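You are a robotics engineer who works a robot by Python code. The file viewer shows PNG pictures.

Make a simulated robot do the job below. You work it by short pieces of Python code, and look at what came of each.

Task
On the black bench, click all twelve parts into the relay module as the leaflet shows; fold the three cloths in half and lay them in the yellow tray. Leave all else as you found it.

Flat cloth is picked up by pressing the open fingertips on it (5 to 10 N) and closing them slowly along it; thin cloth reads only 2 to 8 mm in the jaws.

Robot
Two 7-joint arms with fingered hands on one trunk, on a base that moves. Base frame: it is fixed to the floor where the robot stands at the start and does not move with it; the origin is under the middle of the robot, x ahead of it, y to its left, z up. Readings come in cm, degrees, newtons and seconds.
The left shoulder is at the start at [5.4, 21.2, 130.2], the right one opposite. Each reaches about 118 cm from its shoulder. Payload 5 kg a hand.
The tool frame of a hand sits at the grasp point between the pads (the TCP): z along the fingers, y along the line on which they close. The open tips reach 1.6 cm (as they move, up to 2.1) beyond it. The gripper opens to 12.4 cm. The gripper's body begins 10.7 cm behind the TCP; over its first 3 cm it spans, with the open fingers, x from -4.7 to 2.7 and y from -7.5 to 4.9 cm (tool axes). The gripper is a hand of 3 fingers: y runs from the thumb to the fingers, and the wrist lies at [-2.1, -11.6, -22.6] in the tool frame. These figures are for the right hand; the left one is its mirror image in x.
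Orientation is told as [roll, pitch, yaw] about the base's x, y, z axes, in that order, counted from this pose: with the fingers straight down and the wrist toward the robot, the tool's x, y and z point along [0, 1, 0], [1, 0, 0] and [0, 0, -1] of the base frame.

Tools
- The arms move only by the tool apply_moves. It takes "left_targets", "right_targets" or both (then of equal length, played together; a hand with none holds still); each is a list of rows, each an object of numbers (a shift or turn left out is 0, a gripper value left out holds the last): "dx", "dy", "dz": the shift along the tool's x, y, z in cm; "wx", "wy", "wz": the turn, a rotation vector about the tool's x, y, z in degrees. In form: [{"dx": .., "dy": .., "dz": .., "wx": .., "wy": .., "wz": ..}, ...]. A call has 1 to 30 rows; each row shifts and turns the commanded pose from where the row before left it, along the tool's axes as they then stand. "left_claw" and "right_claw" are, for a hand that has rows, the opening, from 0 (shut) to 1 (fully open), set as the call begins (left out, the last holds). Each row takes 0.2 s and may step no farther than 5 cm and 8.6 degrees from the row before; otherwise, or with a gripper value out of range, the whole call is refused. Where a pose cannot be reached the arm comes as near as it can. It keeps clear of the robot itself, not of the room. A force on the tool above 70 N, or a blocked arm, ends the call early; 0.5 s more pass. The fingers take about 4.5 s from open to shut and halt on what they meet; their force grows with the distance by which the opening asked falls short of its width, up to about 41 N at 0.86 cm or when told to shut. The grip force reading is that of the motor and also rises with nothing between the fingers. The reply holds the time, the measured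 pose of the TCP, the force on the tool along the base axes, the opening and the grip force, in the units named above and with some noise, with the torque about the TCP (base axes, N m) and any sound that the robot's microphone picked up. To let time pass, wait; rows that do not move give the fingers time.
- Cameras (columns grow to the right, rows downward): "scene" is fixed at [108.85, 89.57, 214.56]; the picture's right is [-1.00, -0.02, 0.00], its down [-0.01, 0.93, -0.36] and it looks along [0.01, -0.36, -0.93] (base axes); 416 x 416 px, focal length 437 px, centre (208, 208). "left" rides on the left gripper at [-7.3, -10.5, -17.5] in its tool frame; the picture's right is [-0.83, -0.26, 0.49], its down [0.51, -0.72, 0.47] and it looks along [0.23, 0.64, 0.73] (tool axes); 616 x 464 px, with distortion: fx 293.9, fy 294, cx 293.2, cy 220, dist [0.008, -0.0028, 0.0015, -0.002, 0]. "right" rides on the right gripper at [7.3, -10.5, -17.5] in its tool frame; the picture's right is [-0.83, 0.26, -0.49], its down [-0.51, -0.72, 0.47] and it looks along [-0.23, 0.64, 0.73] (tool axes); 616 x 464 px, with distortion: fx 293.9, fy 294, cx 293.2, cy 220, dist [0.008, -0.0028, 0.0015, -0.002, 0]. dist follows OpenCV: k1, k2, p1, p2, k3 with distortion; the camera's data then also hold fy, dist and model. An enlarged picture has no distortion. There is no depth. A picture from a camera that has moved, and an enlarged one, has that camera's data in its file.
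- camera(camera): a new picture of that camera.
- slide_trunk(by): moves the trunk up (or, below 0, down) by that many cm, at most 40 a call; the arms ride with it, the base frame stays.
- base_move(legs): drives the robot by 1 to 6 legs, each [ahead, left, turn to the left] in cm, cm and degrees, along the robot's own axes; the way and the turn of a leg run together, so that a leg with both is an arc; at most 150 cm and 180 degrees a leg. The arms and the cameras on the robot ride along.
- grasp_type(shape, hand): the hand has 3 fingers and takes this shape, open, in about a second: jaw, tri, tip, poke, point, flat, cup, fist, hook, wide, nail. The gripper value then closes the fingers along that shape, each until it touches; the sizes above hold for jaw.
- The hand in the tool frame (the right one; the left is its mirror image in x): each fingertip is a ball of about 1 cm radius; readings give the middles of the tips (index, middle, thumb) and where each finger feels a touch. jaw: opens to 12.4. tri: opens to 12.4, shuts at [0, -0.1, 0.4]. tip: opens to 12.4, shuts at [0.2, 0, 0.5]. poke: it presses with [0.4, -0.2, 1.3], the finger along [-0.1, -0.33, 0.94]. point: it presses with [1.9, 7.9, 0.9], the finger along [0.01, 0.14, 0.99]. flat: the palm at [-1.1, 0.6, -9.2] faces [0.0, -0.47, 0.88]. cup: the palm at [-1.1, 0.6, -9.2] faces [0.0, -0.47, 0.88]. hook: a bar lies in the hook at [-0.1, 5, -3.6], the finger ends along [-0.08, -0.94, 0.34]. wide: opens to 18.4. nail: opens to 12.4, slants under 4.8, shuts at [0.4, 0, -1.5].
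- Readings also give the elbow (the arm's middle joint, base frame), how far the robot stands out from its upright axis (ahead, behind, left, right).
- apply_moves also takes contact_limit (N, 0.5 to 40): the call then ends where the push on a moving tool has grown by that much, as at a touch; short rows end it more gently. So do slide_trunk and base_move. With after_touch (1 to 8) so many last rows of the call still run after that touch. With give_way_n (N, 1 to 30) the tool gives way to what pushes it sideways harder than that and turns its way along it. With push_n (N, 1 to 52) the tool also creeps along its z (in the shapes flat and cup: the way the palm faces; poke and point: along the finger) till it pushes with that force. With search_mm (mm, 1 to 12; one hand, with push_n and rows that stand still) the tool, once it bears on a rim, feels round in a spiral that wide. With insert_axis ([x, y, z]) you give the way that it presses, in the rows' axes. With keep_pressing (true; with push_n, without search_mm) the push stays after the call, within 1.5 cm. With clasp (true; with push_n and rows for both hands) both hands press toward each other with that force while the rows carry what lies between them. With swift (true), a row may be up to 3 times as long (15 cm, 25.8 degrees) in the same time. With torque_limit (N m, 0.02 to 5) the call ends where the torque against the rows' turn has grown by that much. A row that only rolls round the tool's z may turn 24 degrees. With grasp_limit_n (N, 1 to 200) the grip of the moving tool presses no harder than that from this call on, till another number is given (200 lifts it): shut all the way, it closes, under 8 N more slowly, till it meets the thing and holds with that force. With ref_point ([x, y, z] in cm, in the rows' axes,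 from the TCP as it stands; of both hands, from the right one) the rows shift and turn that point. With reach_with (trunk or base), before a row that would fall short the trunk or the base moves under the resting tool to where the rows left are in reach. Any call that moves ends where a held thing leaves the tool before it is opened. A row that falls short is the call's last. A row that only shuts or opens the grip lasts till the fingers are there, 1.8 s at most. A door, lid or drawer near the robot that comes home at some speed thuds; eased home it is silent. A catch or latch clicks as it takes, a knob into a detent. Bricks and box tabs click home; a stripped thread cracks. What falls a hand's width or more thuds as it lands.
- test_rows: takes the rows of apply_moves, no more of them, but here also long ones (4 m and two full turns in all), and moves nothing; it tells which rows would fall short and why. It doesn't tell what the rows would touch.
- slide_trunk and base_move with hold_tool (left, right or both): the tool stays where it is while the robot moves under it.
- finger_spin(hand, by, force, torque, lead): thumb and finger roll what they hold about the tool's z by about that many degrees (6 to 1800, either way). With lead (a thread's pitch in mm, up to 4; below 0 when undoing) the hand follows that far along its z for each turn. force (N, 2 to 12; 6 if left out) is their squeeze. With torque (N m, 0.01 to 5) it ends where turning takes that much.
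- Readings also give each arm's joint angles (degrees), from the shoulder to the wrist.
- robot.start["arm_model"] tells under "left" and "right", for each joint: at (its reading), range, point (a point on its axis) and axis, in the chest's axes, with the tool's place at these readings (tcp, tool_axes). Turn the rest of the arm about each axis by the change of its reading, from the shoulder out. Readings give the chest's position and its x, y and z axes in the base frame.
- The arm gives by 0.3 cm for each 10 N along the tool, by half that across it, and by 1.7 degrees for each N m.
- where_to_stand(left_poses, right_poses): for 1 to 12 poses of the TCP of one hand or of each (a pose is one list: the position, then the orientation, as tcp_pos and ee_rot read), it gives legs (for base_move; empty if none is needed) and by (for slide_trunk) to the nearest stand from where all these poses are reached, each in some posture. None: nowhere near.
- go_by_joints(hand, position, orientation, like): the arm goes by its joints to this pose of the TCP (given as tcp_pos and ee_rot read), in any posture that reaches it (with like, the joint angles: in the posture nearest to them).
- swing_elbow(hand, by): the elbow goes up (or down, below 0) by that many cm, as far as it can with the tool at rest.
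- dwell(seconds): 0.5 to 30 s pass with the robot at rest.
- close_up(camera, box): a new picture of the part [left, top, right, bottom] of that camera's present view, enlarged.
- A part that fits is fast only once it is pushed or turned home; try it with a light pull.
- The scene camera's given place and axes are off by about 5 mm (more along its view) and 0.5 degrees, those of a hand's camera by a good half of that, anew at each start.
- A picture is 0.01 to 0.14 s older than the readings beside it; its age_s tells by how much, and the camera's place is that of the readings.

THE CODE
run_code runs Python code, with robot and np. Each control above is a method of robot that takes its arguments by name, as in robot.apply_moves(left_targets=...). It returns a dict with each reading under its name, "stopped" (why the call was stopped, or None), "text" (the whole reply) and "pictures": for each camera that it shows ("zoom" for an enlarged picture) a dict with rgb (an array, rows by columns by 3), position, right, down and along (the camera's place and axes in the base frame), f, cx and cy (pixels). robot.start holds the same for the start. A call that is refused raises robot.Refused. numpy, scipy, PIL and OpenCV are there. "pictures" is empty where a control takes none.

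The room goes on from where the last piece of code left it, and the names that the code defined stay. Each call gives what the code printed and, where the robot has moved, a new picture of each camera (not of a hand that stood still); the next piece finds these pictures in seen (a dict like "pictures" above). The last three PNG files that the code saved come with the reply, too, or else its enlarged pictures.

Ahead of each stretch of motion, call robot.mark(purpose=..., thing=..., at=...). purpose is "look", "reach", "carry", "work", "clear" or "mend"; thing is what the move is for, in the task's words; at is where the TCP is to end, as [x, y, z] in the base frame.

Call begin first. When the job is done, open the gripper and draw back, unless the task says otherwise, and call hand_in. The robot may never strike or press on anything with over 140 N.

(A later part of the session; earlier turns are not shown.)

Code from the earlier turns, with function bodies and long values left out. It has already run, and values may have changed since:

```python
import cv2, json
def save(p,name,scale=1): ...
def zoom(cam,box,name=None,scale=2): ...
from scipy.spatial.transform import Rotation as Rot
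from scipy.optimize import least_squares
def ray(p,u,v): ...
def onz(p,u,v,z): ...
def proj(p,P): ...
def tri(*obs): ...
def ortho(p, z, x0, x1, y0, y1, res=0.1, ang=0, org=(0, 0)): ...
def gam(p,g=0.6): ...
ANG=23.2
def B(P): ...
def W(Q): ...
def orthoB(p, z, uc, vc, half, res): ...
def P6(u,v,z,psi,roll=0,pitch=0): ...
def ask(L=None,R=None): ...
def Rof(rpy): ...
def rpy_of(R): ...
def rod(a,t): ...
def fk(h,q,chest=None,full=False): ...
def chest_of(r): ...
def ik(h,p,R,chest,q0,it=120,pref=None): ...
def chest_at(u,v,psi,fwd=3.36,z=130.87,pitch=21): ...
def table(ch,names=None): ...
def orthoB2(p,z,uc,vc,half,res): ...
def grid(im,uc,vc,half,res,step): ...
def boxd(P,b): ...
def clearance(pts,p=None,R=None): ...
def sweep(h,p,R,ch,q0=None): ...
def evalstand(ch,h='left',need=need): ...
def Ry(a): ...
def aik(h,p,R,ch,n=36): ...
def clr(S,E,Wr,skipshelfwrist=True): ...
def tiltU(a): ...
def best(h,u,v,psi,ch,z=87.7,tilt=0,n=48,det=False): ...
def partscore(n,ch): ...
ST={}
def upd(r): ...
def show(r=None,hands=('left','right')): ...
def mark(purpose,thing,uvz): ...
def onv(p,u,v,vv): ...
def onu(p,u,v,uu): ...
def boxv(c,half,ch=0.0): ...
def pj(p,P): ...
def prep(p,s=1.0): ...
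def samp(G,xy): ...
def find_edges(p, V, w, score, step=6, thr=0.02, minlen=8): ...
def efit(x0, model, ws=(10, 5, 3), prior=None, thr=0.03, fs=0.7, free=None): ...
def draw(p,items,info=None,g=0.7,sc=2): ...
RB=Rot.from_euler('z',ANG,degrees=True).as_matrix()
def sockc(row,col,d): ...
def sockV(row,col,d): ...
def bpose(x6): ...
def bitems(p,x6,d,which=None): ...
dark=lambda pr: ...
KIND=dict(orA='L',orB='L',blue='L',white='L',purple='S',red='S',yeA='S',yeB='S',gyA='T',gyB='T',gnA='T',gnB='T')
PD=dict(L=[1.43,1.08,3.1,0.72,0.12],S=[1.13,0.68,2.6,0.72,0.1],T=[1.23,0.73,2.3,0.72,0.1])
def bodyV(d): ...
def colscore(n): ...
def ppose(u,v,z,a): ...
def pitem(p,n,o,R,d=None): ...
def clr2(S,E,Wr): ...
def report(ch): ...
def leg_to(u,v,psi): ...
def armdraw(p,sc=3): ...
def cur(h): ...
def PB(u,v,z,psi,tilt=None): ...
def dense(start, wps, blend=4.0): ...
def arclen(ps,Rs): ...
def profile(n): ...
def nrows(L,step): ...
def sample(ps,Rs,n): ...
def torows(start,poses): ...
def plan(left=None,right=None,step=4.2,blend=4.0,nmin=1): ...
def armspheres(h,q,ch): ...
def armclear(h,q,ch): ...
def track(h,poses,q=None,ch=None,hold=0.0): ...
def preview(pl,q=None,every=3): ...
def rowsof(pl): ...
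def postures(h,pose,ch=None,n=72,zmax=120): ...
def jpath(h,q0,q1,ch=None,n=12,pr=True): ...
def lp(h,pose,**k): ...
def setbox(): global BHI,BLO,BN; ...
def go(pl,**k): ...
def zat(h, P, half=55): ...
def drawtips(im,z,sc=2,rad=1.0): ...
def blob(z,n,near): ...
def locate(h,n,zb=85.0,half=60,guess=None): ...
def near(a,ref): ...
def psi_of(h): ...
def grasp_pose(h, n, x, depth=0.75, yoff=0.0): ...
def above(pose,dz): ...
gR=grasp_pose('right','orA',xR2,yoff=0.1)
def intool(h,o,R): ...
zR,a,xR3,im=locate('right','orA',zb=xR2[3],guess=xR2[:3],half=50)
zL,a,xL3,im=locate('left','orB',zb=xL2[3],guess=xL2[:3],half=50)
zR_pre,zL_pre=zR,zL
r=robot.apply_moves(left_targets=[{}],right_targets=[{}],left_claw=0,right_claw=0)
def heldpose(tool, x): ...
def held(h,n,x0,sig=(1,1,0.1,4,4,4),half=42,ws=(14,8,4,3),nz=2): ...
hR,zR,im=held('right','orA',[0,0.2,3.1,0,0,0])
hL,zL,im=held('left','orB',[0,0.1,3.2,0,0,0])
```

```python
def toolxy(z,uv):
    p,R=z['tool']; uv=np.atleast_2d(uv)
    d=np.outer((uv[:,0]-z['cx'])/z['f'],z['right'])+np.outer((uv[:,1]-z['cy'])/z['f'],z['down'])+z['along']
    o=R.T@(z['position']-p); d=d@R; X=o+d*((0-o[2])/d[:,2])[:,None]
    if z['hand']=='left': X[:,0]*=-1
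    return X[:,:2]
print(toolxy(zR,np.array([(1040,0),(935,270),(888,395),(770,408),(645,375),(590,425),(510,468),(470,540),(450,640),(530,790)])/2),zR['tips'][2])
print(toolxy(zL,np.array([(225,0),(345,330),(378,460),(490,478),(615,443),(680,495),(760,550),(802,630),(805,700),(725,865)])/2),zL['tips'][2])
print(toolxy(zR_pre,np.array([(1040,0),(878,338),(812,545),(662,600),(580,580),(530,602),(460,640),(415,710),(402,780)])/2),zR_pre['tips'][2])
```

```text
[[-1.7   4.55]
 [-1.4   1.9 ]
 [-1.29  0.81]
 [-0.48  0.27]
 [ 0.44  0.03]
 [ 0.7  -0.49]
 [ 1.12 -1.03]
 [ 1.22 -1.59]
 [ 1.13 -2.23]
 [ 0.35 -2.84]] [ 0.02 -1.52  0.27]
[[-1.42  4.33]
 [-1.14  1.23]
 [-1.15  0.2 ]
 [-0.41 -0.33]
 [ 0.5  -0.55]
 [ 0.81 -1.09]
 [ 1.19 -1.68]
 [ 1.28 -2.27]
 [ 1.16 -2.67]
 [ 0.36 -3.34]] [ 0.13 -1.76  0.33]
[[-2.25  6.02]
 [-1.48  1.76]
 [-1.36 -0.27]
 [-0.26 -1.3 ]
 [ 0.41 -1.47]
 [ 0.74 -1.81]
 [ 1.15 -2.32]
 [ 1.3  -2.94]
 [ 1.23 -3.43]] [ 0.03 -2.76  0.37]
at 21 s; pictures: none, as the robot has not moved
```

```python
def masked(z,uv):
    if 'tool' not in z or z.get('nomask'): return np.zeros(len(uv),bool)
    ty=z['tips'][2][1]
    poly=np.array([(-1.3,6),(-1.05,1.5),(-1.0,min(1.4,ty+2.45)),(-0.3,ty+1.9),(0.55,ty+1.7),(0.9,ty+1.15),(1.3,ty+0.6),(1.42,ty),(1.35,ty-1),(0.5,ty-2),(-12,ty-2),(-12,6)],np.float32)
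    return np.array([cv2.pointPolygonTest(poly,(float(a),float(b)),False)>=0 for a,b in toolxy(z,uv+0.5)])
def medges(d):
    # d: half length, half width, top, body bottom, chamfer, base half length, base half width. Rows: A,B,n1,n2,kind
    hx,hy,zt,zb,c,bx,by=d; H=np.array([hx,hy,(zt-zb)/2]); C=np.array([0,0,(zt+zb)/2]); I=np.eye(3); E=[]
    for a in range(3):
        for s in(-1,1):
            if a==2 and s==-1: continue
            for b in range(3):
                if b==a: continue
                e=3-a-b
                for t in(-1,1):
                    m=C+s*H[a]*I[a]+t*(H[b]-c)*I[b]; v=(H[e]-c)*I[e]
                    E.append((m-v,m+v,s*I[a],(s*I[a]+t*I[b])/2**.5,0))
    for s in(-1,1):
        E.append((np.array([s*bx,-by,0]),np.array([s*bx,by,0]),s*I[0],-I[2],1))
        E.append((np.array([-bx,s*by,0]),np.array([bx,s*by,0]),s*I[1],-I[2],1))
        for t in(-1,1): E.append((np.array([s*bx,t*by,0]),np.array([s*bx,t*by,zb*0.8]),s*I[0],t*I[1],2))
    return [np.array([e[k] for e in E]) for k in range(5)]
def pedges(z,n,o,R,d,w,sil):
    G=prep(z); A,Bb,N1,N2,K=medges(d); A=A@R.T+o;Bb=Bb@R.T+o; view=z['position']-(A+Bb)/2; view/=np.linalg.norm(view,axis=1)[:,None]
    f1=((N1@R.T)*view).sum(1);f2=((N2@R.T)*view).sum(1); qa,qb=pj(z,A),pj(z,Bb); cen=pj(z,o+R@np.array([0,0,(d[2]+d[3])/2]))[0]
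    H,Wd=G.shape[:2]; s=np.arange(-w-2,w+2.01,0.5); out=[]; sc=colscore(n)
    for k in range(len(A)):
        if max(f1[k],f2[k])<0.02: continue
        issil=min(f1[k],f2[k])<0.02
        if K[k]==2 and not issil: continue
        if sil and not(issil and K[k]==0): continue
        if not issil and min(f1[k],f2[k])<0.2: continue
        v=qb[k]-qa[k]; L=np.linalg.norm(v)
        if L<12: continue
        nn=np.array([v[1],-v[0]])/L
        if nn@(qa[k]-cen)<0: nn=-nn
        ts=np.linspace(0.1,0.9,int(np.clip(L/9,2,14))); cs=qa[k]+ts[:,None]*v; mk=masked(z,cs)
        for t,c,m_ in zip(ts,cs,mk):
            if m_ or not(w+5<c[0]<Wd-w-6 and w+5<c[1]<H-w-6): continue
            xy=c+s[:,None]*nn; pr=np.mean([samp(G,xy+a*v/L) for a in(-4,-2,0,2,4)],0)
            if sil: f=sc(pr); g=f[:-4]-f[4:]; thr=0.015
            else: g=np.linalg.norm(pr[:-4]-pr[4:],axis=1); thr=0.014
            j=int(g.argmax())
            if g[j]<thr or j==0 or j==len(g)-1: continue
            den=g[j-1]-2*g[j]+g[j+1]; of=0.5*(g[j-1]-g[j+1])/den if den<0 else 0
            out.append((k,c+(s[j+2]+0.5*of)*nn,min(1,g[j]/0.04)))
    return out
def pfit(x0,model,stages=((14,1),(7,1),(4,0),(2.5,0)),prior=None,free=None):
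    # model(x)-> list of (picture,name,o,R,d)
    x=np.array(x0,float); free=list(range(len(x))) if free is None else free
    for w,sil in stages:
        E=[pedges(*it,w,sil) for it in model(x)]
        Ar=[(np.array([e[0] for e in ee],int),np.array([e[1] for e in ee]),np.array([e[2] for e in ee])) for ee in E]
        def res(y,pr=True):
            xx=x.copy(); xx[free]=y; r=[]
            for (z,n,o,R,d),(k,pt,wt) in zip(model(xx),Ar):
                if len(k)==0: continue
                A,Bb=medges(d)[:2]; qa,qb=pj(z,A@R.T+o)[k],pj(z,Bb@R.T+o)[k]; v=qb-qa; nn=np.stack([v[:,1],-v[:,0]],1)/np.linalg.norm(v,axis=1)[:,None]
                r.append(((pt-qa)*nn).sum(1)*wt)
            r=np.concatenate(r); c=max(0.6,w/4); r=np.sign(r)*c*np.sqrt(np.log1p((r/c)**2))
            return np.r_[r,prior(xx)] if (prior is not None and pr) else r
        so=least_squares(res,x[free],x_scale='jac'); x[free]=so.x
    r=res(x[free],False); sd=np.sqrt(np.diag(np.linalg.pinv(so.jac.T@so.jac)))*0.7
    return x,dict(n=len(r),inl=int((np.abs(r)<0.7).sum()),med=float(np.median(np.abs(r))),E=E,sd=sd)
def pdraw(it,E=None,g=0.55,sc=2,im=None):
    z,n,o,R,d=it
    if im is None: im=cv2.resize(gam(z,g),None,fx=sc,fy=sc,interpolation=cv2.INTER_CUBIC)
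    A,Bb,N1,N2,K=medges(d); A=A@R.T+o;Bb=Bb@R.T+o; view=z['position']-(A+Bb)/2
    for k in range(len(A)):
        if max(view[k]@R@N1[k],view[k]@R@N2[k])>0:
            q=np.round((proj(z,[A[k],Bb[k]])*sc-0.5)*16).astype(int); cv2.line(im,tuple(q[0]),tuple(q[1]),(0,255,0),1,cv2.LINE_AA,4)
    for e in E or []: cv2.circle(im,tuple(np.round((e[1]+0.5)*sc-0.5).astype(int)),2,(255,0,255),-1)
    return im
MD=dict(L=[1.4,1.05,3.35,0.8,0.13,1.4,1.05],S=[1.1,0.65,2.75,0.8,0.12,1.1,0.65],T=[1.2,0.7,2.55,0.8,0.12,1.2,0.7])
def mo(x): return [(zR_pre,'orA',*ppose(x[0],x[1],x[3],x[2]),x[8:]),(zL_pre,'orB',*ppose(x[4],x[5],x[7],x[6]),x[8:])]
x0=np.r_[xR3,xL3,MD['L']]
x,i=pfit(x0,mo,stages=((8,1),(6,0),(4,0),(3,0),(2.5,0)),free=[0,1,2,3,4,5,6,7,10,11,12,13,14]); np.set_printoptions(precision=3); print(x,i['n'],i['inl'],i['med']); print(i['sd'])
save(pdraw(mo(x)[0],i['E'][0]),'a.png'); save(pdraw(mo(x)[1],i['E'][1]),'b.png'); np.set_printoptions(precision=2)
```

```text
[   31.828    49.404    76.266  1927.04     89.726    43.6     159.651  1927.07      1.4       1.05  -1841.77  -1844.561    -0.267     1.4       1.05 ] 144 136 0.2559771526877269
[0.046 0.043 0.166 7.612 0.009 0.066 0.159 7.606 7.61  7.609 0.006 0.    0.   ]
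at 21 s; pictures: a.png, b.png
```

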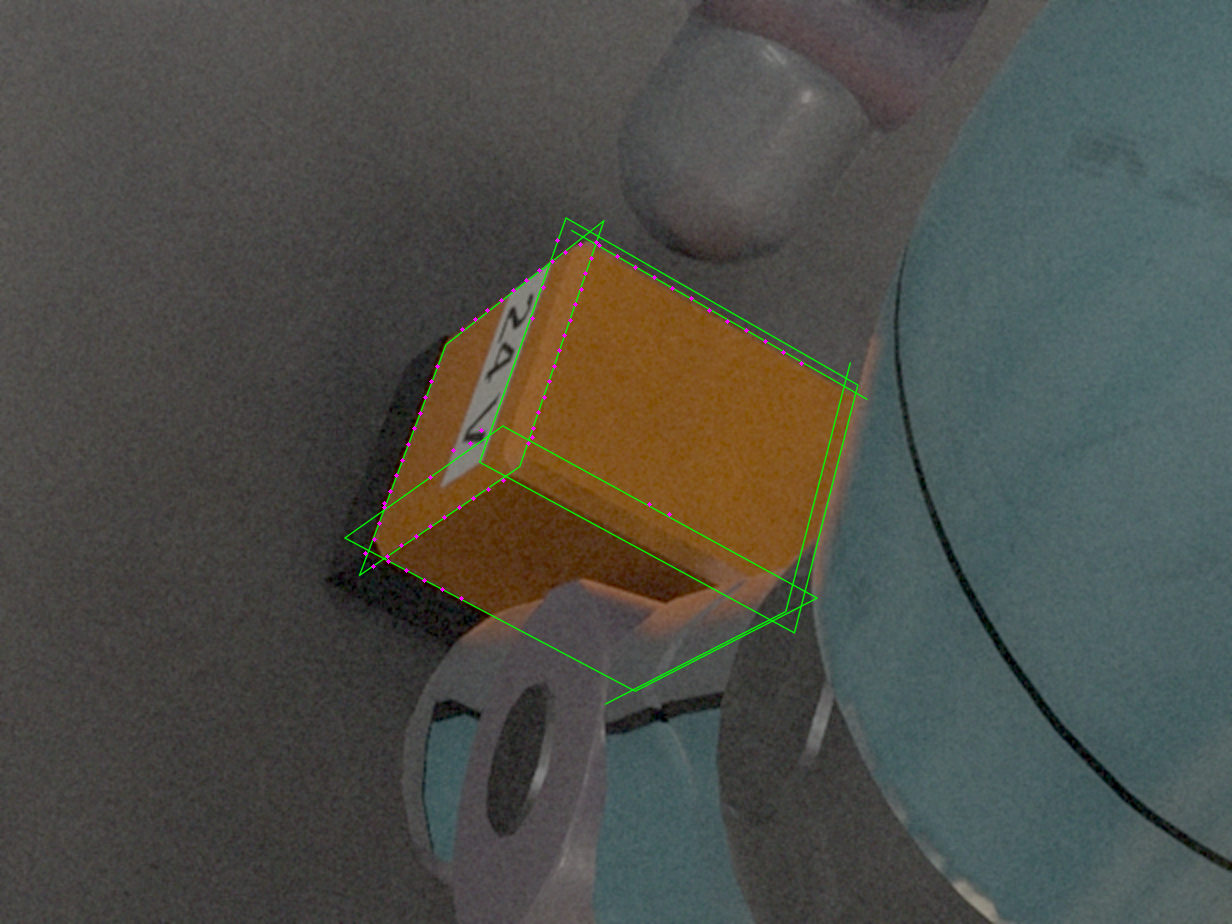

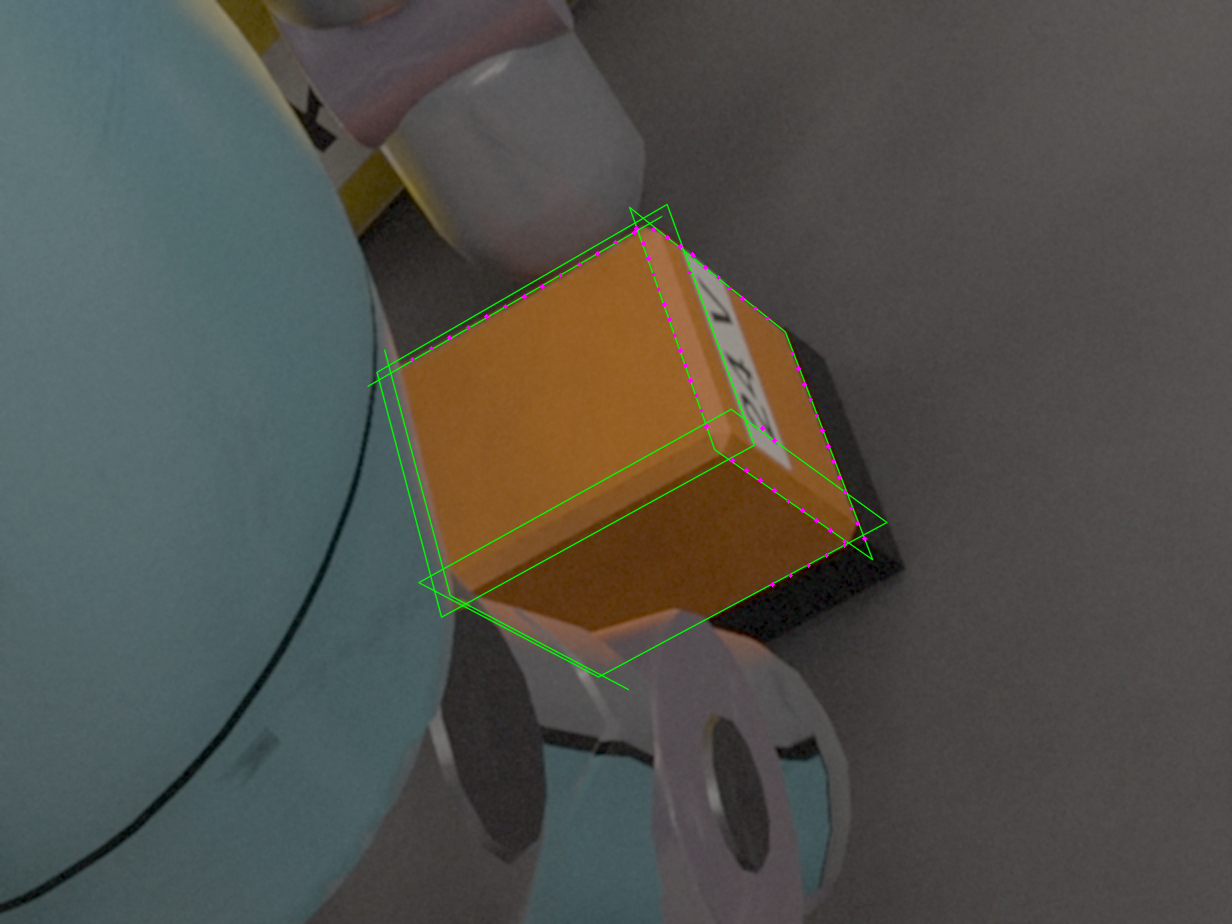

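```python
x0=np.r_[xR3,xL3,1.4,1.05,3.35,0.8,0.165,1.4,1.05]
x,i=pfit(x0,mo,stages=((8,1),(4,1),(4,0)),free=[0,1,2,4,5,6])
x,i=pfit(x,mo,stages=((5,0),(4,0),(3,0),(2.5,0)),free=[0,1,2,3,4,5,6,7,10,11,12,13,14],prior=lambda x:np.r_[(x[8:]-x0[8:])/0.1,(x[[3,7]]-85.1)/0.3]*0.7); np.set_printoptions(precision=3); print(x,i['n'],i['inl'],i['med']); print(i['sd'])
save(pdraw(mo(x)[0],i['E'][0]),'a.png'); save(pdraw(mo(x)[1],i['E'][1]),'b.png'); np.set_printoptions(precision=2)
```

```text
[ 30.187  51.066  76.091  85.332  89.324  45.749 159.395  85.167   1.4     1.05    3.316   0.799   0.125   1.383   1.041] 211 184 0.24532245610049652
[0.022 0.021 0.16  0.051 0.005 0.03  0.13  0.053 0.022 0.022 0.002 0.006 0.01 ]
at 21 s; pictures: a.png, b.png
```

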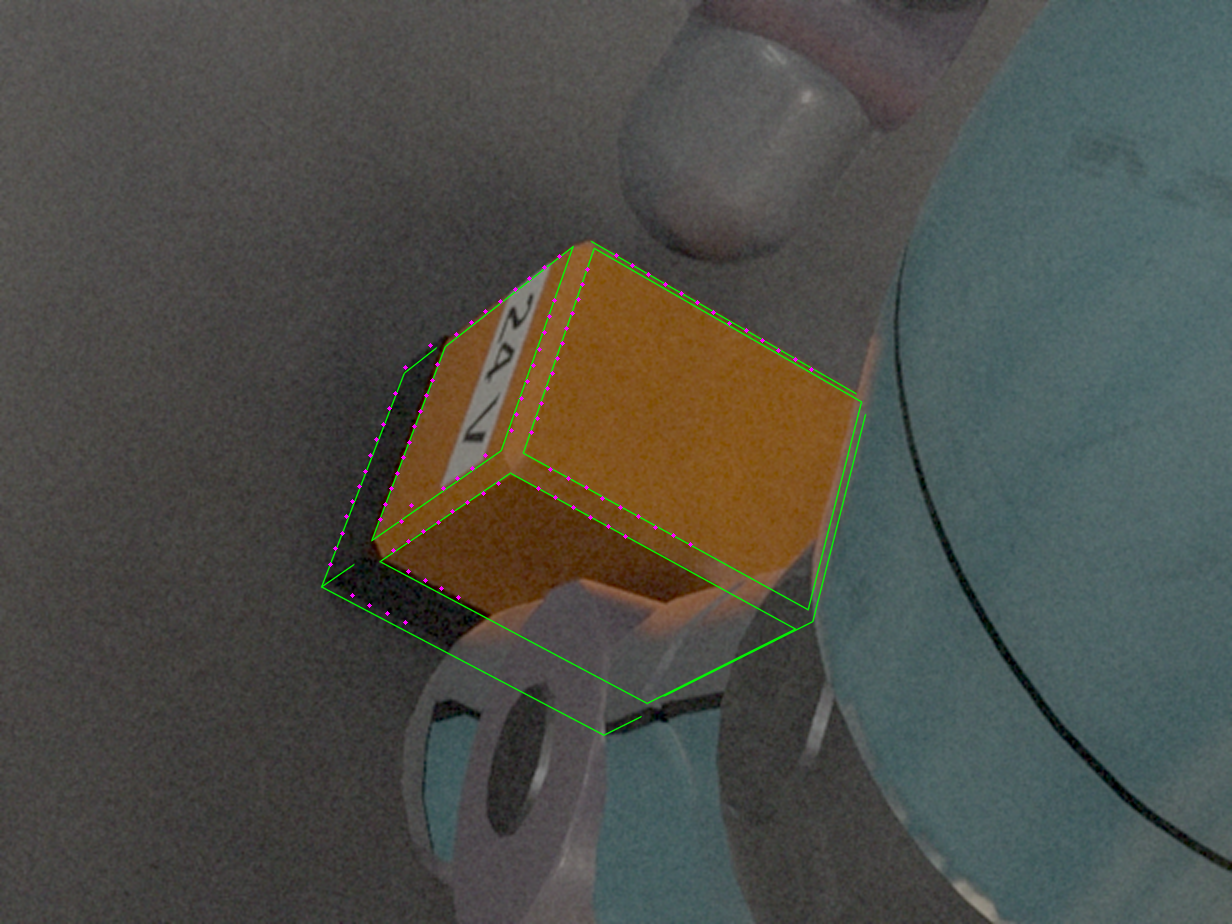

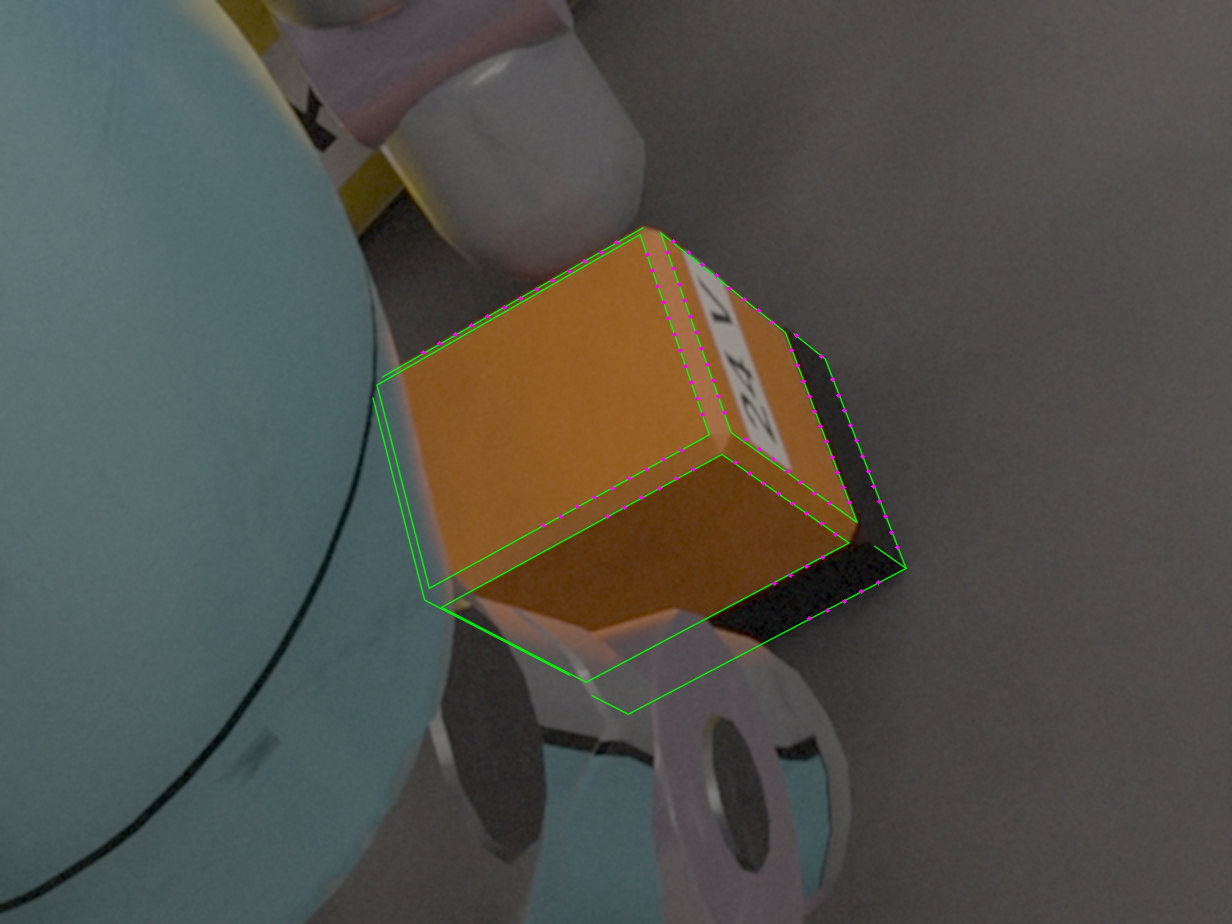

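```python
MD=dict(L=[1.4,1.05,3.3,0.8,0.125,1.4,1.05],S=[1.1,0.65,2.7,0.8,0.125,1.1,0.65],T=[1.2,0.7,2.5,0.8,0.125,1.2,0.7])
for k in MD: PD[k]=MD[k][:5]
def zavg(h,P,half,nz=3):
    z=zat(h,P,half); box=None
    p=robot.camera(camera=h)['pictures'][h]
    zs=[z]
    for _ in range(nz-1):
        q=zat(h,P,half)
        if abs(q['cx']-z['cx'])<0.2 and abs(q['cy']-z['cy'])<0.2: zs.append(q)
    z['rgb']=np.round(np.mean([q['rgb'] for q in zs],0)).astype(np.uint8); return z
def held(h,n,x0,sig=(0.6,0.6,0.12,5,5,5),half=42,z=None):
    p,R=cur(h)
    if z is None: z=zavg(h,p+R@np.array([0,0,1.2]),half)
    x0=np.array(x0,float); mo=lambda x:[(z,n,*heldpose(z['tool'],x),MD[KIND[n]])]; pr=lambda x:(x-x0)/np.array(sig)*0.7; best=None
    for dx,dy in((0,0),(0.15,0.15),(-0.15,0.15),(0.15,-0.15),(-0.15,-0.15),(0,0.35),(0,-0.35)):
        try:
            x,i=pfit(x0+[dx,dy,0,0,0,0],mo,stages=((18,1),(10,1)),prior=pr,free=[0,1,5])
            x,i=pfit(x,mo,stages=((8,1),(5,0),(3.5,0),(2.5,0)),prior=pr)
        except Exception as e: continue
        if best is None or i['inl']>best[1]['inl']: best=(x,i)
    x,i=best
    print(h,n,'in hand',x,i['n'],i['inl'],'%.2f'%i['med'],'sd',i['sd'])
    return x,z,pdraw(mo(x)[0],i['E'][0])
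hR,zR,im=held('right','orA',[0,0.2,2.95,0,0,0]); save(im,'a.png')
hL,zL,im=held('left','orB',[0,0.1,3.18,0,0,0]); save(im,'b.png')
```

```text
right orA in hand [-0.01  0.46  2.91  1.59  0.73 -2.67] 103 93 0.28 sd [0.01 0.02 0.04 0.25 0.08 0.13]
left orB in hand [ 0.13 -0.05  3.12  1.29  0.28  5.77] 99 87 0.29 sd [0.02 0.02 0.05 0.28 0.08 0.14]
at 21 s; pictures: a.png, b.png
```

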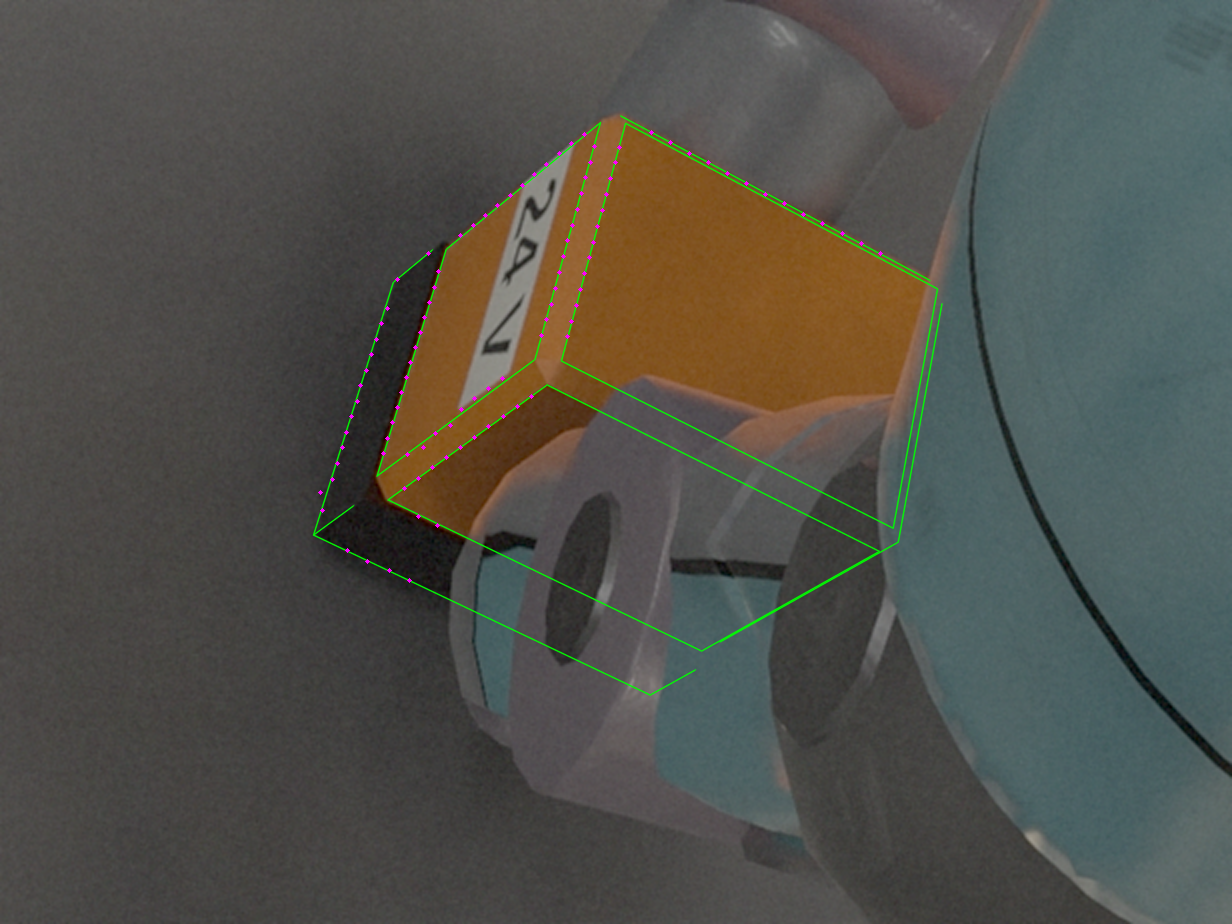

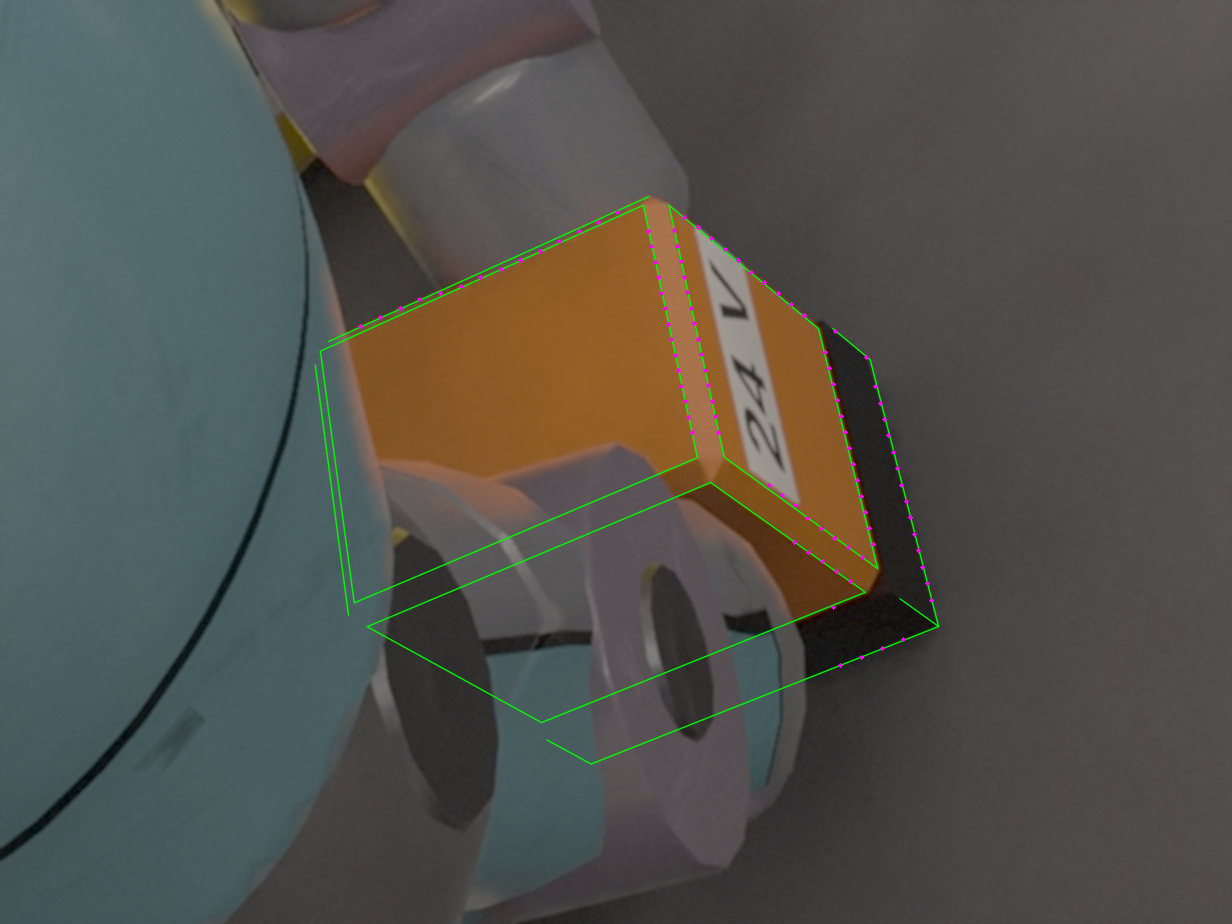

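```python
BRD={'right':np.array([12.72,44.9,87.35,0,0,0.15]),'left':np.array([12.2,45.5,87.1,0,0,0.2])}
DIM=np.array([-5.0,4.6,1.38,1.73,0.98,1.43,1.53,1.03,0.8])
def place_pose(h,hx,row,col,dz,psi,brd=None):
    # tool pose that puts the held part's underside dz over the socket floor
    o,Rb=bpose(BRD[h] if brd is None else brd); tgt=o+Rb@(sockc(row,col,DIM)+[0,0,dz])
    Rt0=Rb@RB.T@Rof([0,0,psi+ANG]); R=Rt0@Rot.from_rotvec(np.radians(hx[3:6])).as_matrix().T
    return tgt-R@hx[:3],R
pR=place_pose('right',hR,0,4,2.6,0)
pl=plan(right=[above(cur('right'),5.5),pR],left=[above(cur('left'),6),PB(60,44,95,-150),PB(34,41,94,-178)],blend=3.5)
preview(pl,every=2); print(robot.test_rows(**rowsof(pl))['text'])
```

```text
left 17 rows; worst (0.0, 'elbow', 'counter')
    [89.3 45.9 89.7] [ 25  39  15  77  62 -83 -53] el [ 69  90 104] err 0.0 (6.2, 'elbow', 'counter')
    [86.  45.7 94.4] [ 25  40  14  84  64 -88 -51] el [ 70  91 104] err 0.0 (4.5, 'fore', 'lampH')
    [78.  45.2 94.6] [ 23  38  11  91  67 -92 -52] el [ 68  91 103] err 0.0 (5.1, 'elbow', 'counter')
    [70.  44.6 94.8] [ 23  36   6  97  69 -95 -54] el [ 66  90 101] err 0.0 (3.8, 'elbow', 'counter')
    [62.  44.1 94.9] [ 24  34   1 102  70 -98 -55] el [ 65  89 100] err 0.0 (2.8, 'elbow', 'counter')
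    [54.  43.3 94.8] [  26   30   -6  105   69 -100  -56] el [63 86 99] err 0.0 (1.7, 'elbow', 'counter')
    [46.  42.4 94.5] [  28   26  -13  107   68 -101  -56] el [60 83 98] err 0.0 (0.8, 'elbow', 'counter')
    [38.  41.5 94.2] [  31   22  -20  107   67 -103  -57] el [57 80 98] err 0.0 (0.2, 'elbow', 'counter')
    [34. 41. 94.] [  32   19  -23  106   66 -104  -58] el [55 78 97] err 0.0 (0.0, 'elbow', 'counter')
right 17 rows; worst (7.5, 'fore', 'board')
    [30.3 51.  88.8] [ 18  21 -38 126  33 -82 -10] el [-17  70  93] err 0.0 (7.5, 'fore', 'board')
    [29.9 50.8 92.3] [ 20  21 -36 128  35 -86  -9] el [-17  69  94] err 0.0 (8.9, 'fore', 'board')
    [26.4 49.2 93.5] [ 20  25 -33 130  41 -86 -11] el [-20  68  95] err 0.0 (10.3, 'fore', 'board')
    [22.5 47.6 93.4] [ 19  29 -29 129  47 -84 -16] el [-23  68  96] err 0.0 (12.0, 'fore', 'board')
    [18.6 45.9 93.3] [ 18  33 -25 129  53 -82 -20] el [-27  69  98] err 0.0 (12.8, 'palm', 'board')
    [14.7 44.2 93.1] [ 16  37 -21 127  59 -80 -26] el [-30  69 100] err 0.0 (12.7, 'palm', 'board')
    [10.8 42.5 93. ] [ 14  41 -17 125  65 -79 -31] el [-33  69 101] err 0.0 (12.5, 'palm', 'board')
    [ 6.9 40.8 92.9] [ 13  44 -13 123  70 -78 -37] el [-35  70 103] err 0.0 (12.4, 'palm', 'board')
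    [ 5.  40.  92.8] [ 12  46 -12 121  73 -78 -40] el [-36  70 104] err 0.0 (12.3, 'palm', 'board')
every row is in reach
left fingertips at the last pose, as now bent (base frame): [[86.4, 42.6, 93.6], [89.1, 42.2, 100.7], [89.6, 43.8, 93.8]]
right fingertips at the last pose, as now bent (base frame): [[63.5, 31.7, 92.3], [61.5, 29.4, 99.3], [60.3, 30.3, 92.4]]
at 21 s; pictures: scene
```

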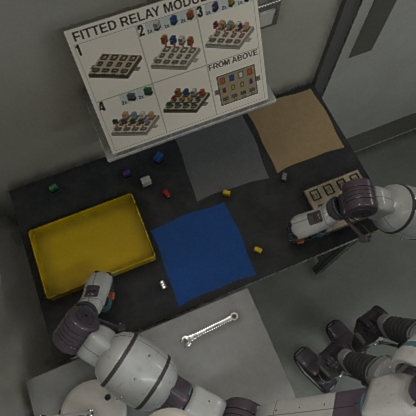

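```python
mark('carry','orange relays',B(pR[0]))
pl=plan(right=[above(cur('right'),5.5),pR],left=[above(cur('left'),6),PB(65,44,95,-145)],blend=3.5,step=3.6)
preview(pl,every=30)
r=go(pl)
```

```text
left 11 rows; worst (3.4, 'elbow', 'counter')
    [89.3 45.9 89.4] [ 25  39  15  77  62 -83 -54] el [ 69  90 104] err 0.0 (6.1, 'elbow', 'counter')
    [65. 44. 95.] [ 24  35   2 100  70 -97 -56] el [ 66  89 101] err 0.0 (3.4, 'elbow', 'counter')
right 11 rows; worst (7.7, 'fore', 'board')
    [30.3 51.  89.3] [ 18  21 -37 126  33 -83 -10] el [-17  70  93] err 0.0 (7.7, 'fore', 'board')
    [ 5.  40.  92.8] [ 12  46 -12 121  73 -77 -40] el [-36  70 104] err 0.0 (12.3, 'palm', 'board')
t 23.4 stopped None
  >> left joints allow a turn about the tool's z of: [140.0, -210.0]
  >> right joints allow a turn about the tool's z of: [140.0, -180.0]
  left tcpB [64.94 43.94 95.04] rpy [0.2, 0.1, -121.7] psi -144.9 F [0.2, 0.2, -0.4] w 1.38 g 41.1 
     q [24.3, 34.0, 2.8, 99.5, 69.2, -97.8, -56.4] elbowB [ 65.3   88.54 100.81]
  right tcpB [ 4.93 39.93 92.8 ] rpy [-0.5, -2.0, 20.8] psi -2.4 F [0.1, 0.1, -0.2] w 1.54 g 40.9 
     q [11.9, 45.3, -11.5, 121.0, 73.3, -77.6, -40.8] elbowB [-36.17  70.37 103.8 ]
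  robotB [14.83 91.09] -75.1 chest [ 14.47  92.32 137.91] pitch 7.6 [63.0, 26.0, 59.0, 64.0] [-56.0, 0.4]
   left (3.3, 'elbow', 'counter') tips [[-0.21, 1.68, 0.57], [1.35, -0.35, -7.09], [0.13, -1.76, 0.33]]
   right (12.3, 'palm', 'board') tips [[0.13, 1.83, 0.52], [-1.27, -0.23, -7.05], [0.02, -1.52, 0.27]]
at 23 s; pictures: scene, right, left
```

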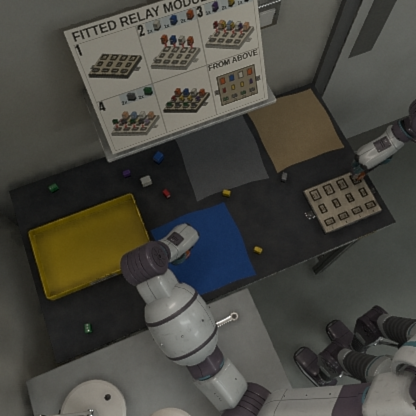

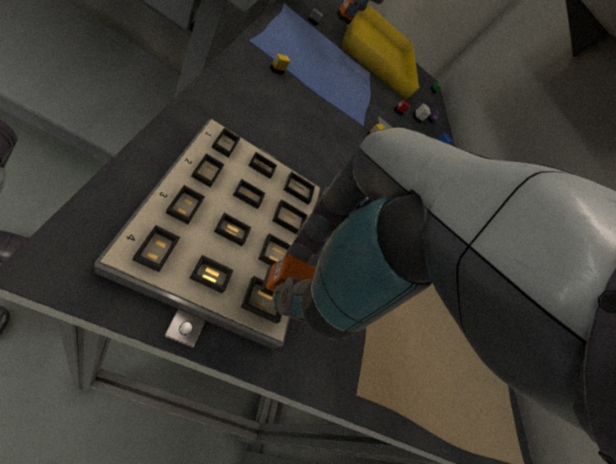

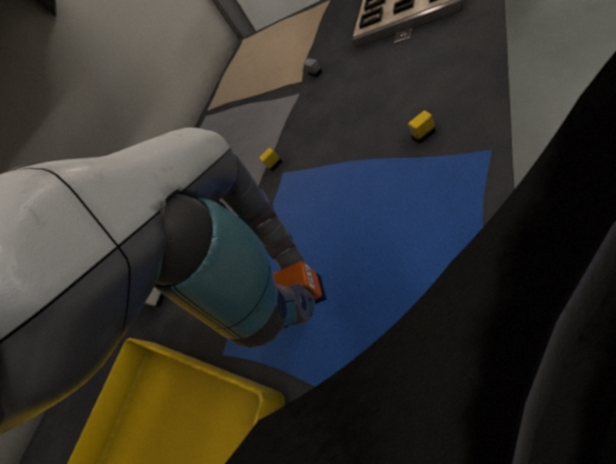

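```python
MOUNT={}
for h in('left','right'):
    ps=[];Rs=[]
    for k in range(25):
        r=robot.camera(camera=h); z=r['pictures'][h]
        if k==0: print([a for a in r if a!='pictures'])
        p,R=cur(h); ps.append(R.T@(z['position']-p)); Rs.append(R.T@np.array([z['right'],z['down'],z['along']]).T)
    U,_,Vt=np.linalg.svd(np.mean(Rs,0)); MOUNT[h]=(np.mean(ps,0),U@Vt); np.set_printoptions(precision=4); print(h,MOUNT[h],np.std(ps,0),np.std(Rs,0).max())
np.set_printoptions(precision=2)
def fixcam(z,h):
    p,R=cur(h); z['position']=p+R@MOUNT[h][0]; M=R@MOUNT[h][1]; z['right'],z['down'],z['along']=M.T; z['tool']=(p,R); z['tips']=np.array(ST[h+'_fingertips']); z['hand']=h; return z
def zbox(h,box,nz=1):
    zs=[zoom(h,[int(b) for b in box]) for _ in range(nz)]; z=zs[0]; z['rgb']=np.round(np.mean([q['rgb'] for q in zs],0)).astype(np.uint8); return fixcam(z,h)
def camnow(h):
    return fixcam(dict(f=293.9,fy=294.,cx=293.2,cy=220.,dist=np.array([0.008,-0.0028,0.0015,-0.002,0])),h)
def zat(h,P,half=55,nz=1):
    u,v=proj(camnow(h),P)[0]; hw=half*616/464; u=np.clip(u,hw,616-hw); v=np.clip(v,half,464-half)
    return zbox(h,[round(u-hw),round(v-half),round(u+hw),round(v+half)],nz)
zavg=lambda h,P,half,nz=3: zat(h,P,half,nz)
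FILLED=set()
def boardfit(h,x0,zs=None,ws=(14,8,4,3)):
    o,R=bpose(x0); c=camnow(h); vis=[]
    for r_ in range(3):
        for c_ in(1,2,3,4):
            P=o+R@sockc(r_,c_,DIM); q=proj(c,P)[0]; t=toolxy(c,q)[0]
            if 15<q[0]<600 and 15<q[1]<450 and t[0]>0.3: vis.append((r_,c_))
    if zs is None:
        q=np.vstack([proj(c,sockV(a,b,DIM)@R.T+o) for a,b in vis]); lo=np.maximum(q.min(0)-12,0); hi=np.minimum(q.max(0)+12,[616,464])
        zs=zbox(h,[lo[0],lo[1],hi[0],hi[1]],2)
    mo=lambda x:bitems(zs,x,DIM,vis)
    x,i=efit(x0,mo,ws=ws[:2],thr=0.02,free=[0,1,2,5]); x,i=efit(x,mo,ws=ws[2:],thr=0.02,prior=lambda x:x[3:5]/0.3)
    print(h,'board',x,i['n'],i['inl'],'%.2f'%i['med'],len(vis)); return x,zs,draw(zs,mo(x),i)
bx,zb_,im=boardfit('right',BRD['right']); save(im,'a.png')
hR,zR,im=held('right','orA',hR); save(im,'b.png')
def report_rel(h,hx,row,col,brd):
    o,R=heldpose(cur(h),hx); ob,Rb=bpose(brd); d=Rb.T@(o-ob)-sockc(row,col,DIM); ax=Rb.T@R
    print('underside rel. socket',d,'lean (top toward u,v) deg',np.degrees(ax[:2,2]),'yaw %.1f'%near(np.degrees(np.arctan2(ax[1,0],ax[0,0]))-(90 if row<2 else 0),0)); return d
report_rel('right',hR,0,4,bx)
```

```text
['stopped', 'text', 'taken']
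left (array([ -7.2916, -10.5457, -17.4172]), array([[-0.8307,  0.507 ,  0.2299],
       [-0.2626, -0.7211,  0.6411],
       [ 0.4908,  0.4722,  0.7322]])) [0. 0. 0.] 3.3306690738754696e-16
['stopped', 'text', 'taken']
right (array([  7.2741, -10.4717, -17.5202]), array([[-0.8312, -0.5053, -0.2318],
       [ 0.2611, -0.723 ,  0.6397],
       [-0.4908,  0.4712,  0.7329]])) [0. 0. 0.] 3.3306690738754696e-16
right board [12.39 44.84 87.25  0.2  -0.57 -0.2 ] 423 421 0.23 12
right orA in hand [ 0.    0.49  2.96  1.56  0.69 -2.73] 103 97 0.20 sd [0.01 0.02 0.04 0.19 0.07 0.12]
underside rel. socket [0.37 0.02 2.69] lean (top toward u,v) deg [0.14 0.06] yaw 0.5
at 23 s; pictures: a.png, b.png
```

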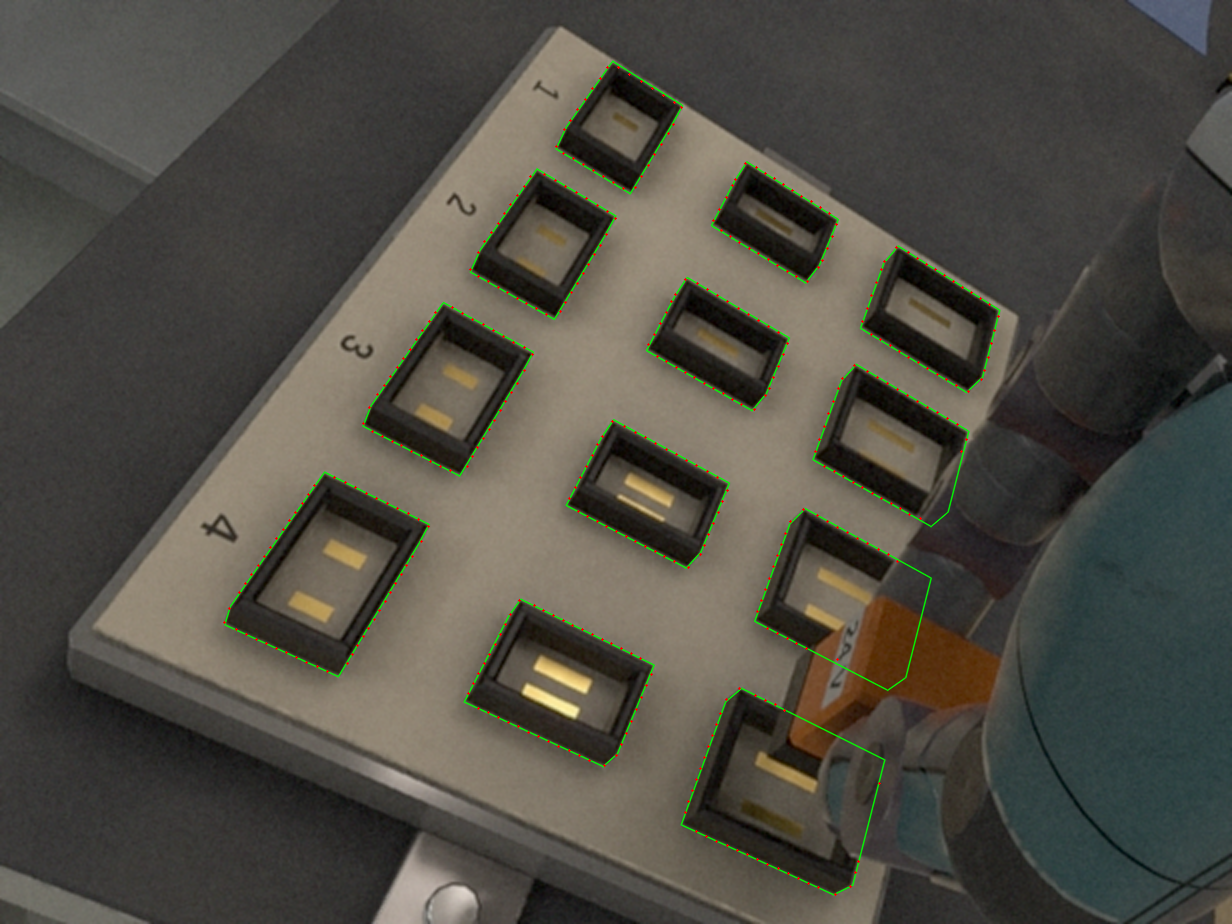

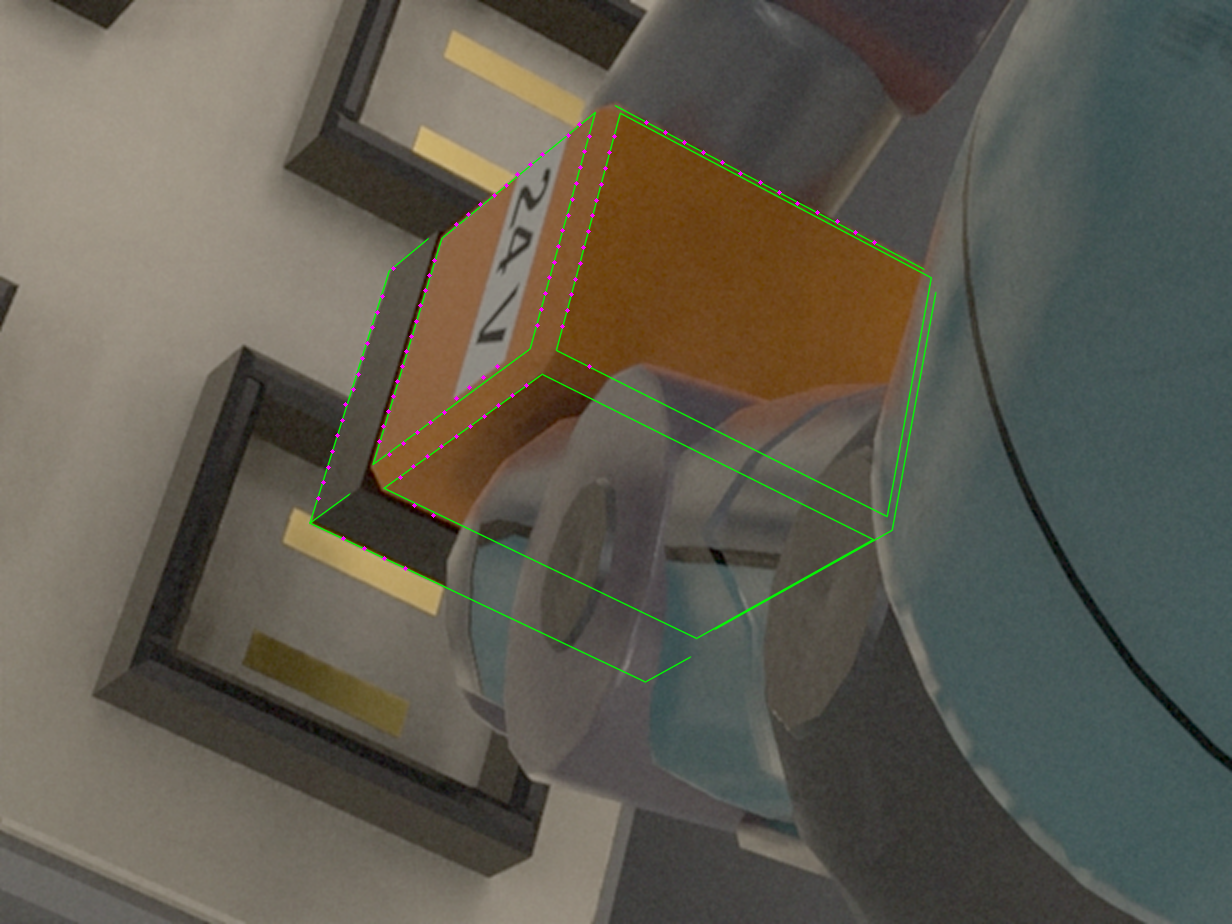

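```python
BRD['right']=bx
pR=place_pose('right',hR,0,4,1.1,0)
mark('carry','orange relay',B(pR[0]))
r=go(plan(right=[pR],step=1.0))
bx,zb_,im=boardfit('right',BRD['right']); 
hR,zR,im=held('right','orA',hR); save(im,'b.png')
report_rel('right',hR,0,4,bx)
```

```text
t 24.2 stopped None
  >> right joints allow a turn about the tool's z of: [140.0, -180.0]
  right tcpB [ 4.59 39.93 91.14] rpy [-0.5, -1.9, 20.2] psi -3.0 F [-0.2, 0.1, -0.4] w 1.54 g 41.5 
     q [10.5, 45.2, -11.6, 120.0, 72.5, -76.2, -42.0] elbowB [-36.26  71.15 103.62]
  robotB [14.83 91.09] -75.1 chest [ 14.48  92.33 137.91] pitch 7.6 [63.0, 26.0, 59.0, 64.0] [-56.0, 0.4]
   right (10.6, 'palm', 'board') tips [[0.13, 1.83, 0.52], [-1.27, -0.23, -7.05], [0.02, -1.52, 0.27]]
right board [12.37 44.84 87.22  0.3  -0.6  -0.3 ] 403 396 0.24 12
right orA in hand [ 0.01  0.47  2.94  1.69  0.66 -2.69] 103 92 0.25 sd [0.01 0.02 0.04 0.19 0.07 0.12]
underside rel. socket [0.02 0.01 1.1 ] lean (top toward u,v) deg [0.39 0.19] yaw -0.0
at 24 s; pictures: scene, right, b.png
```

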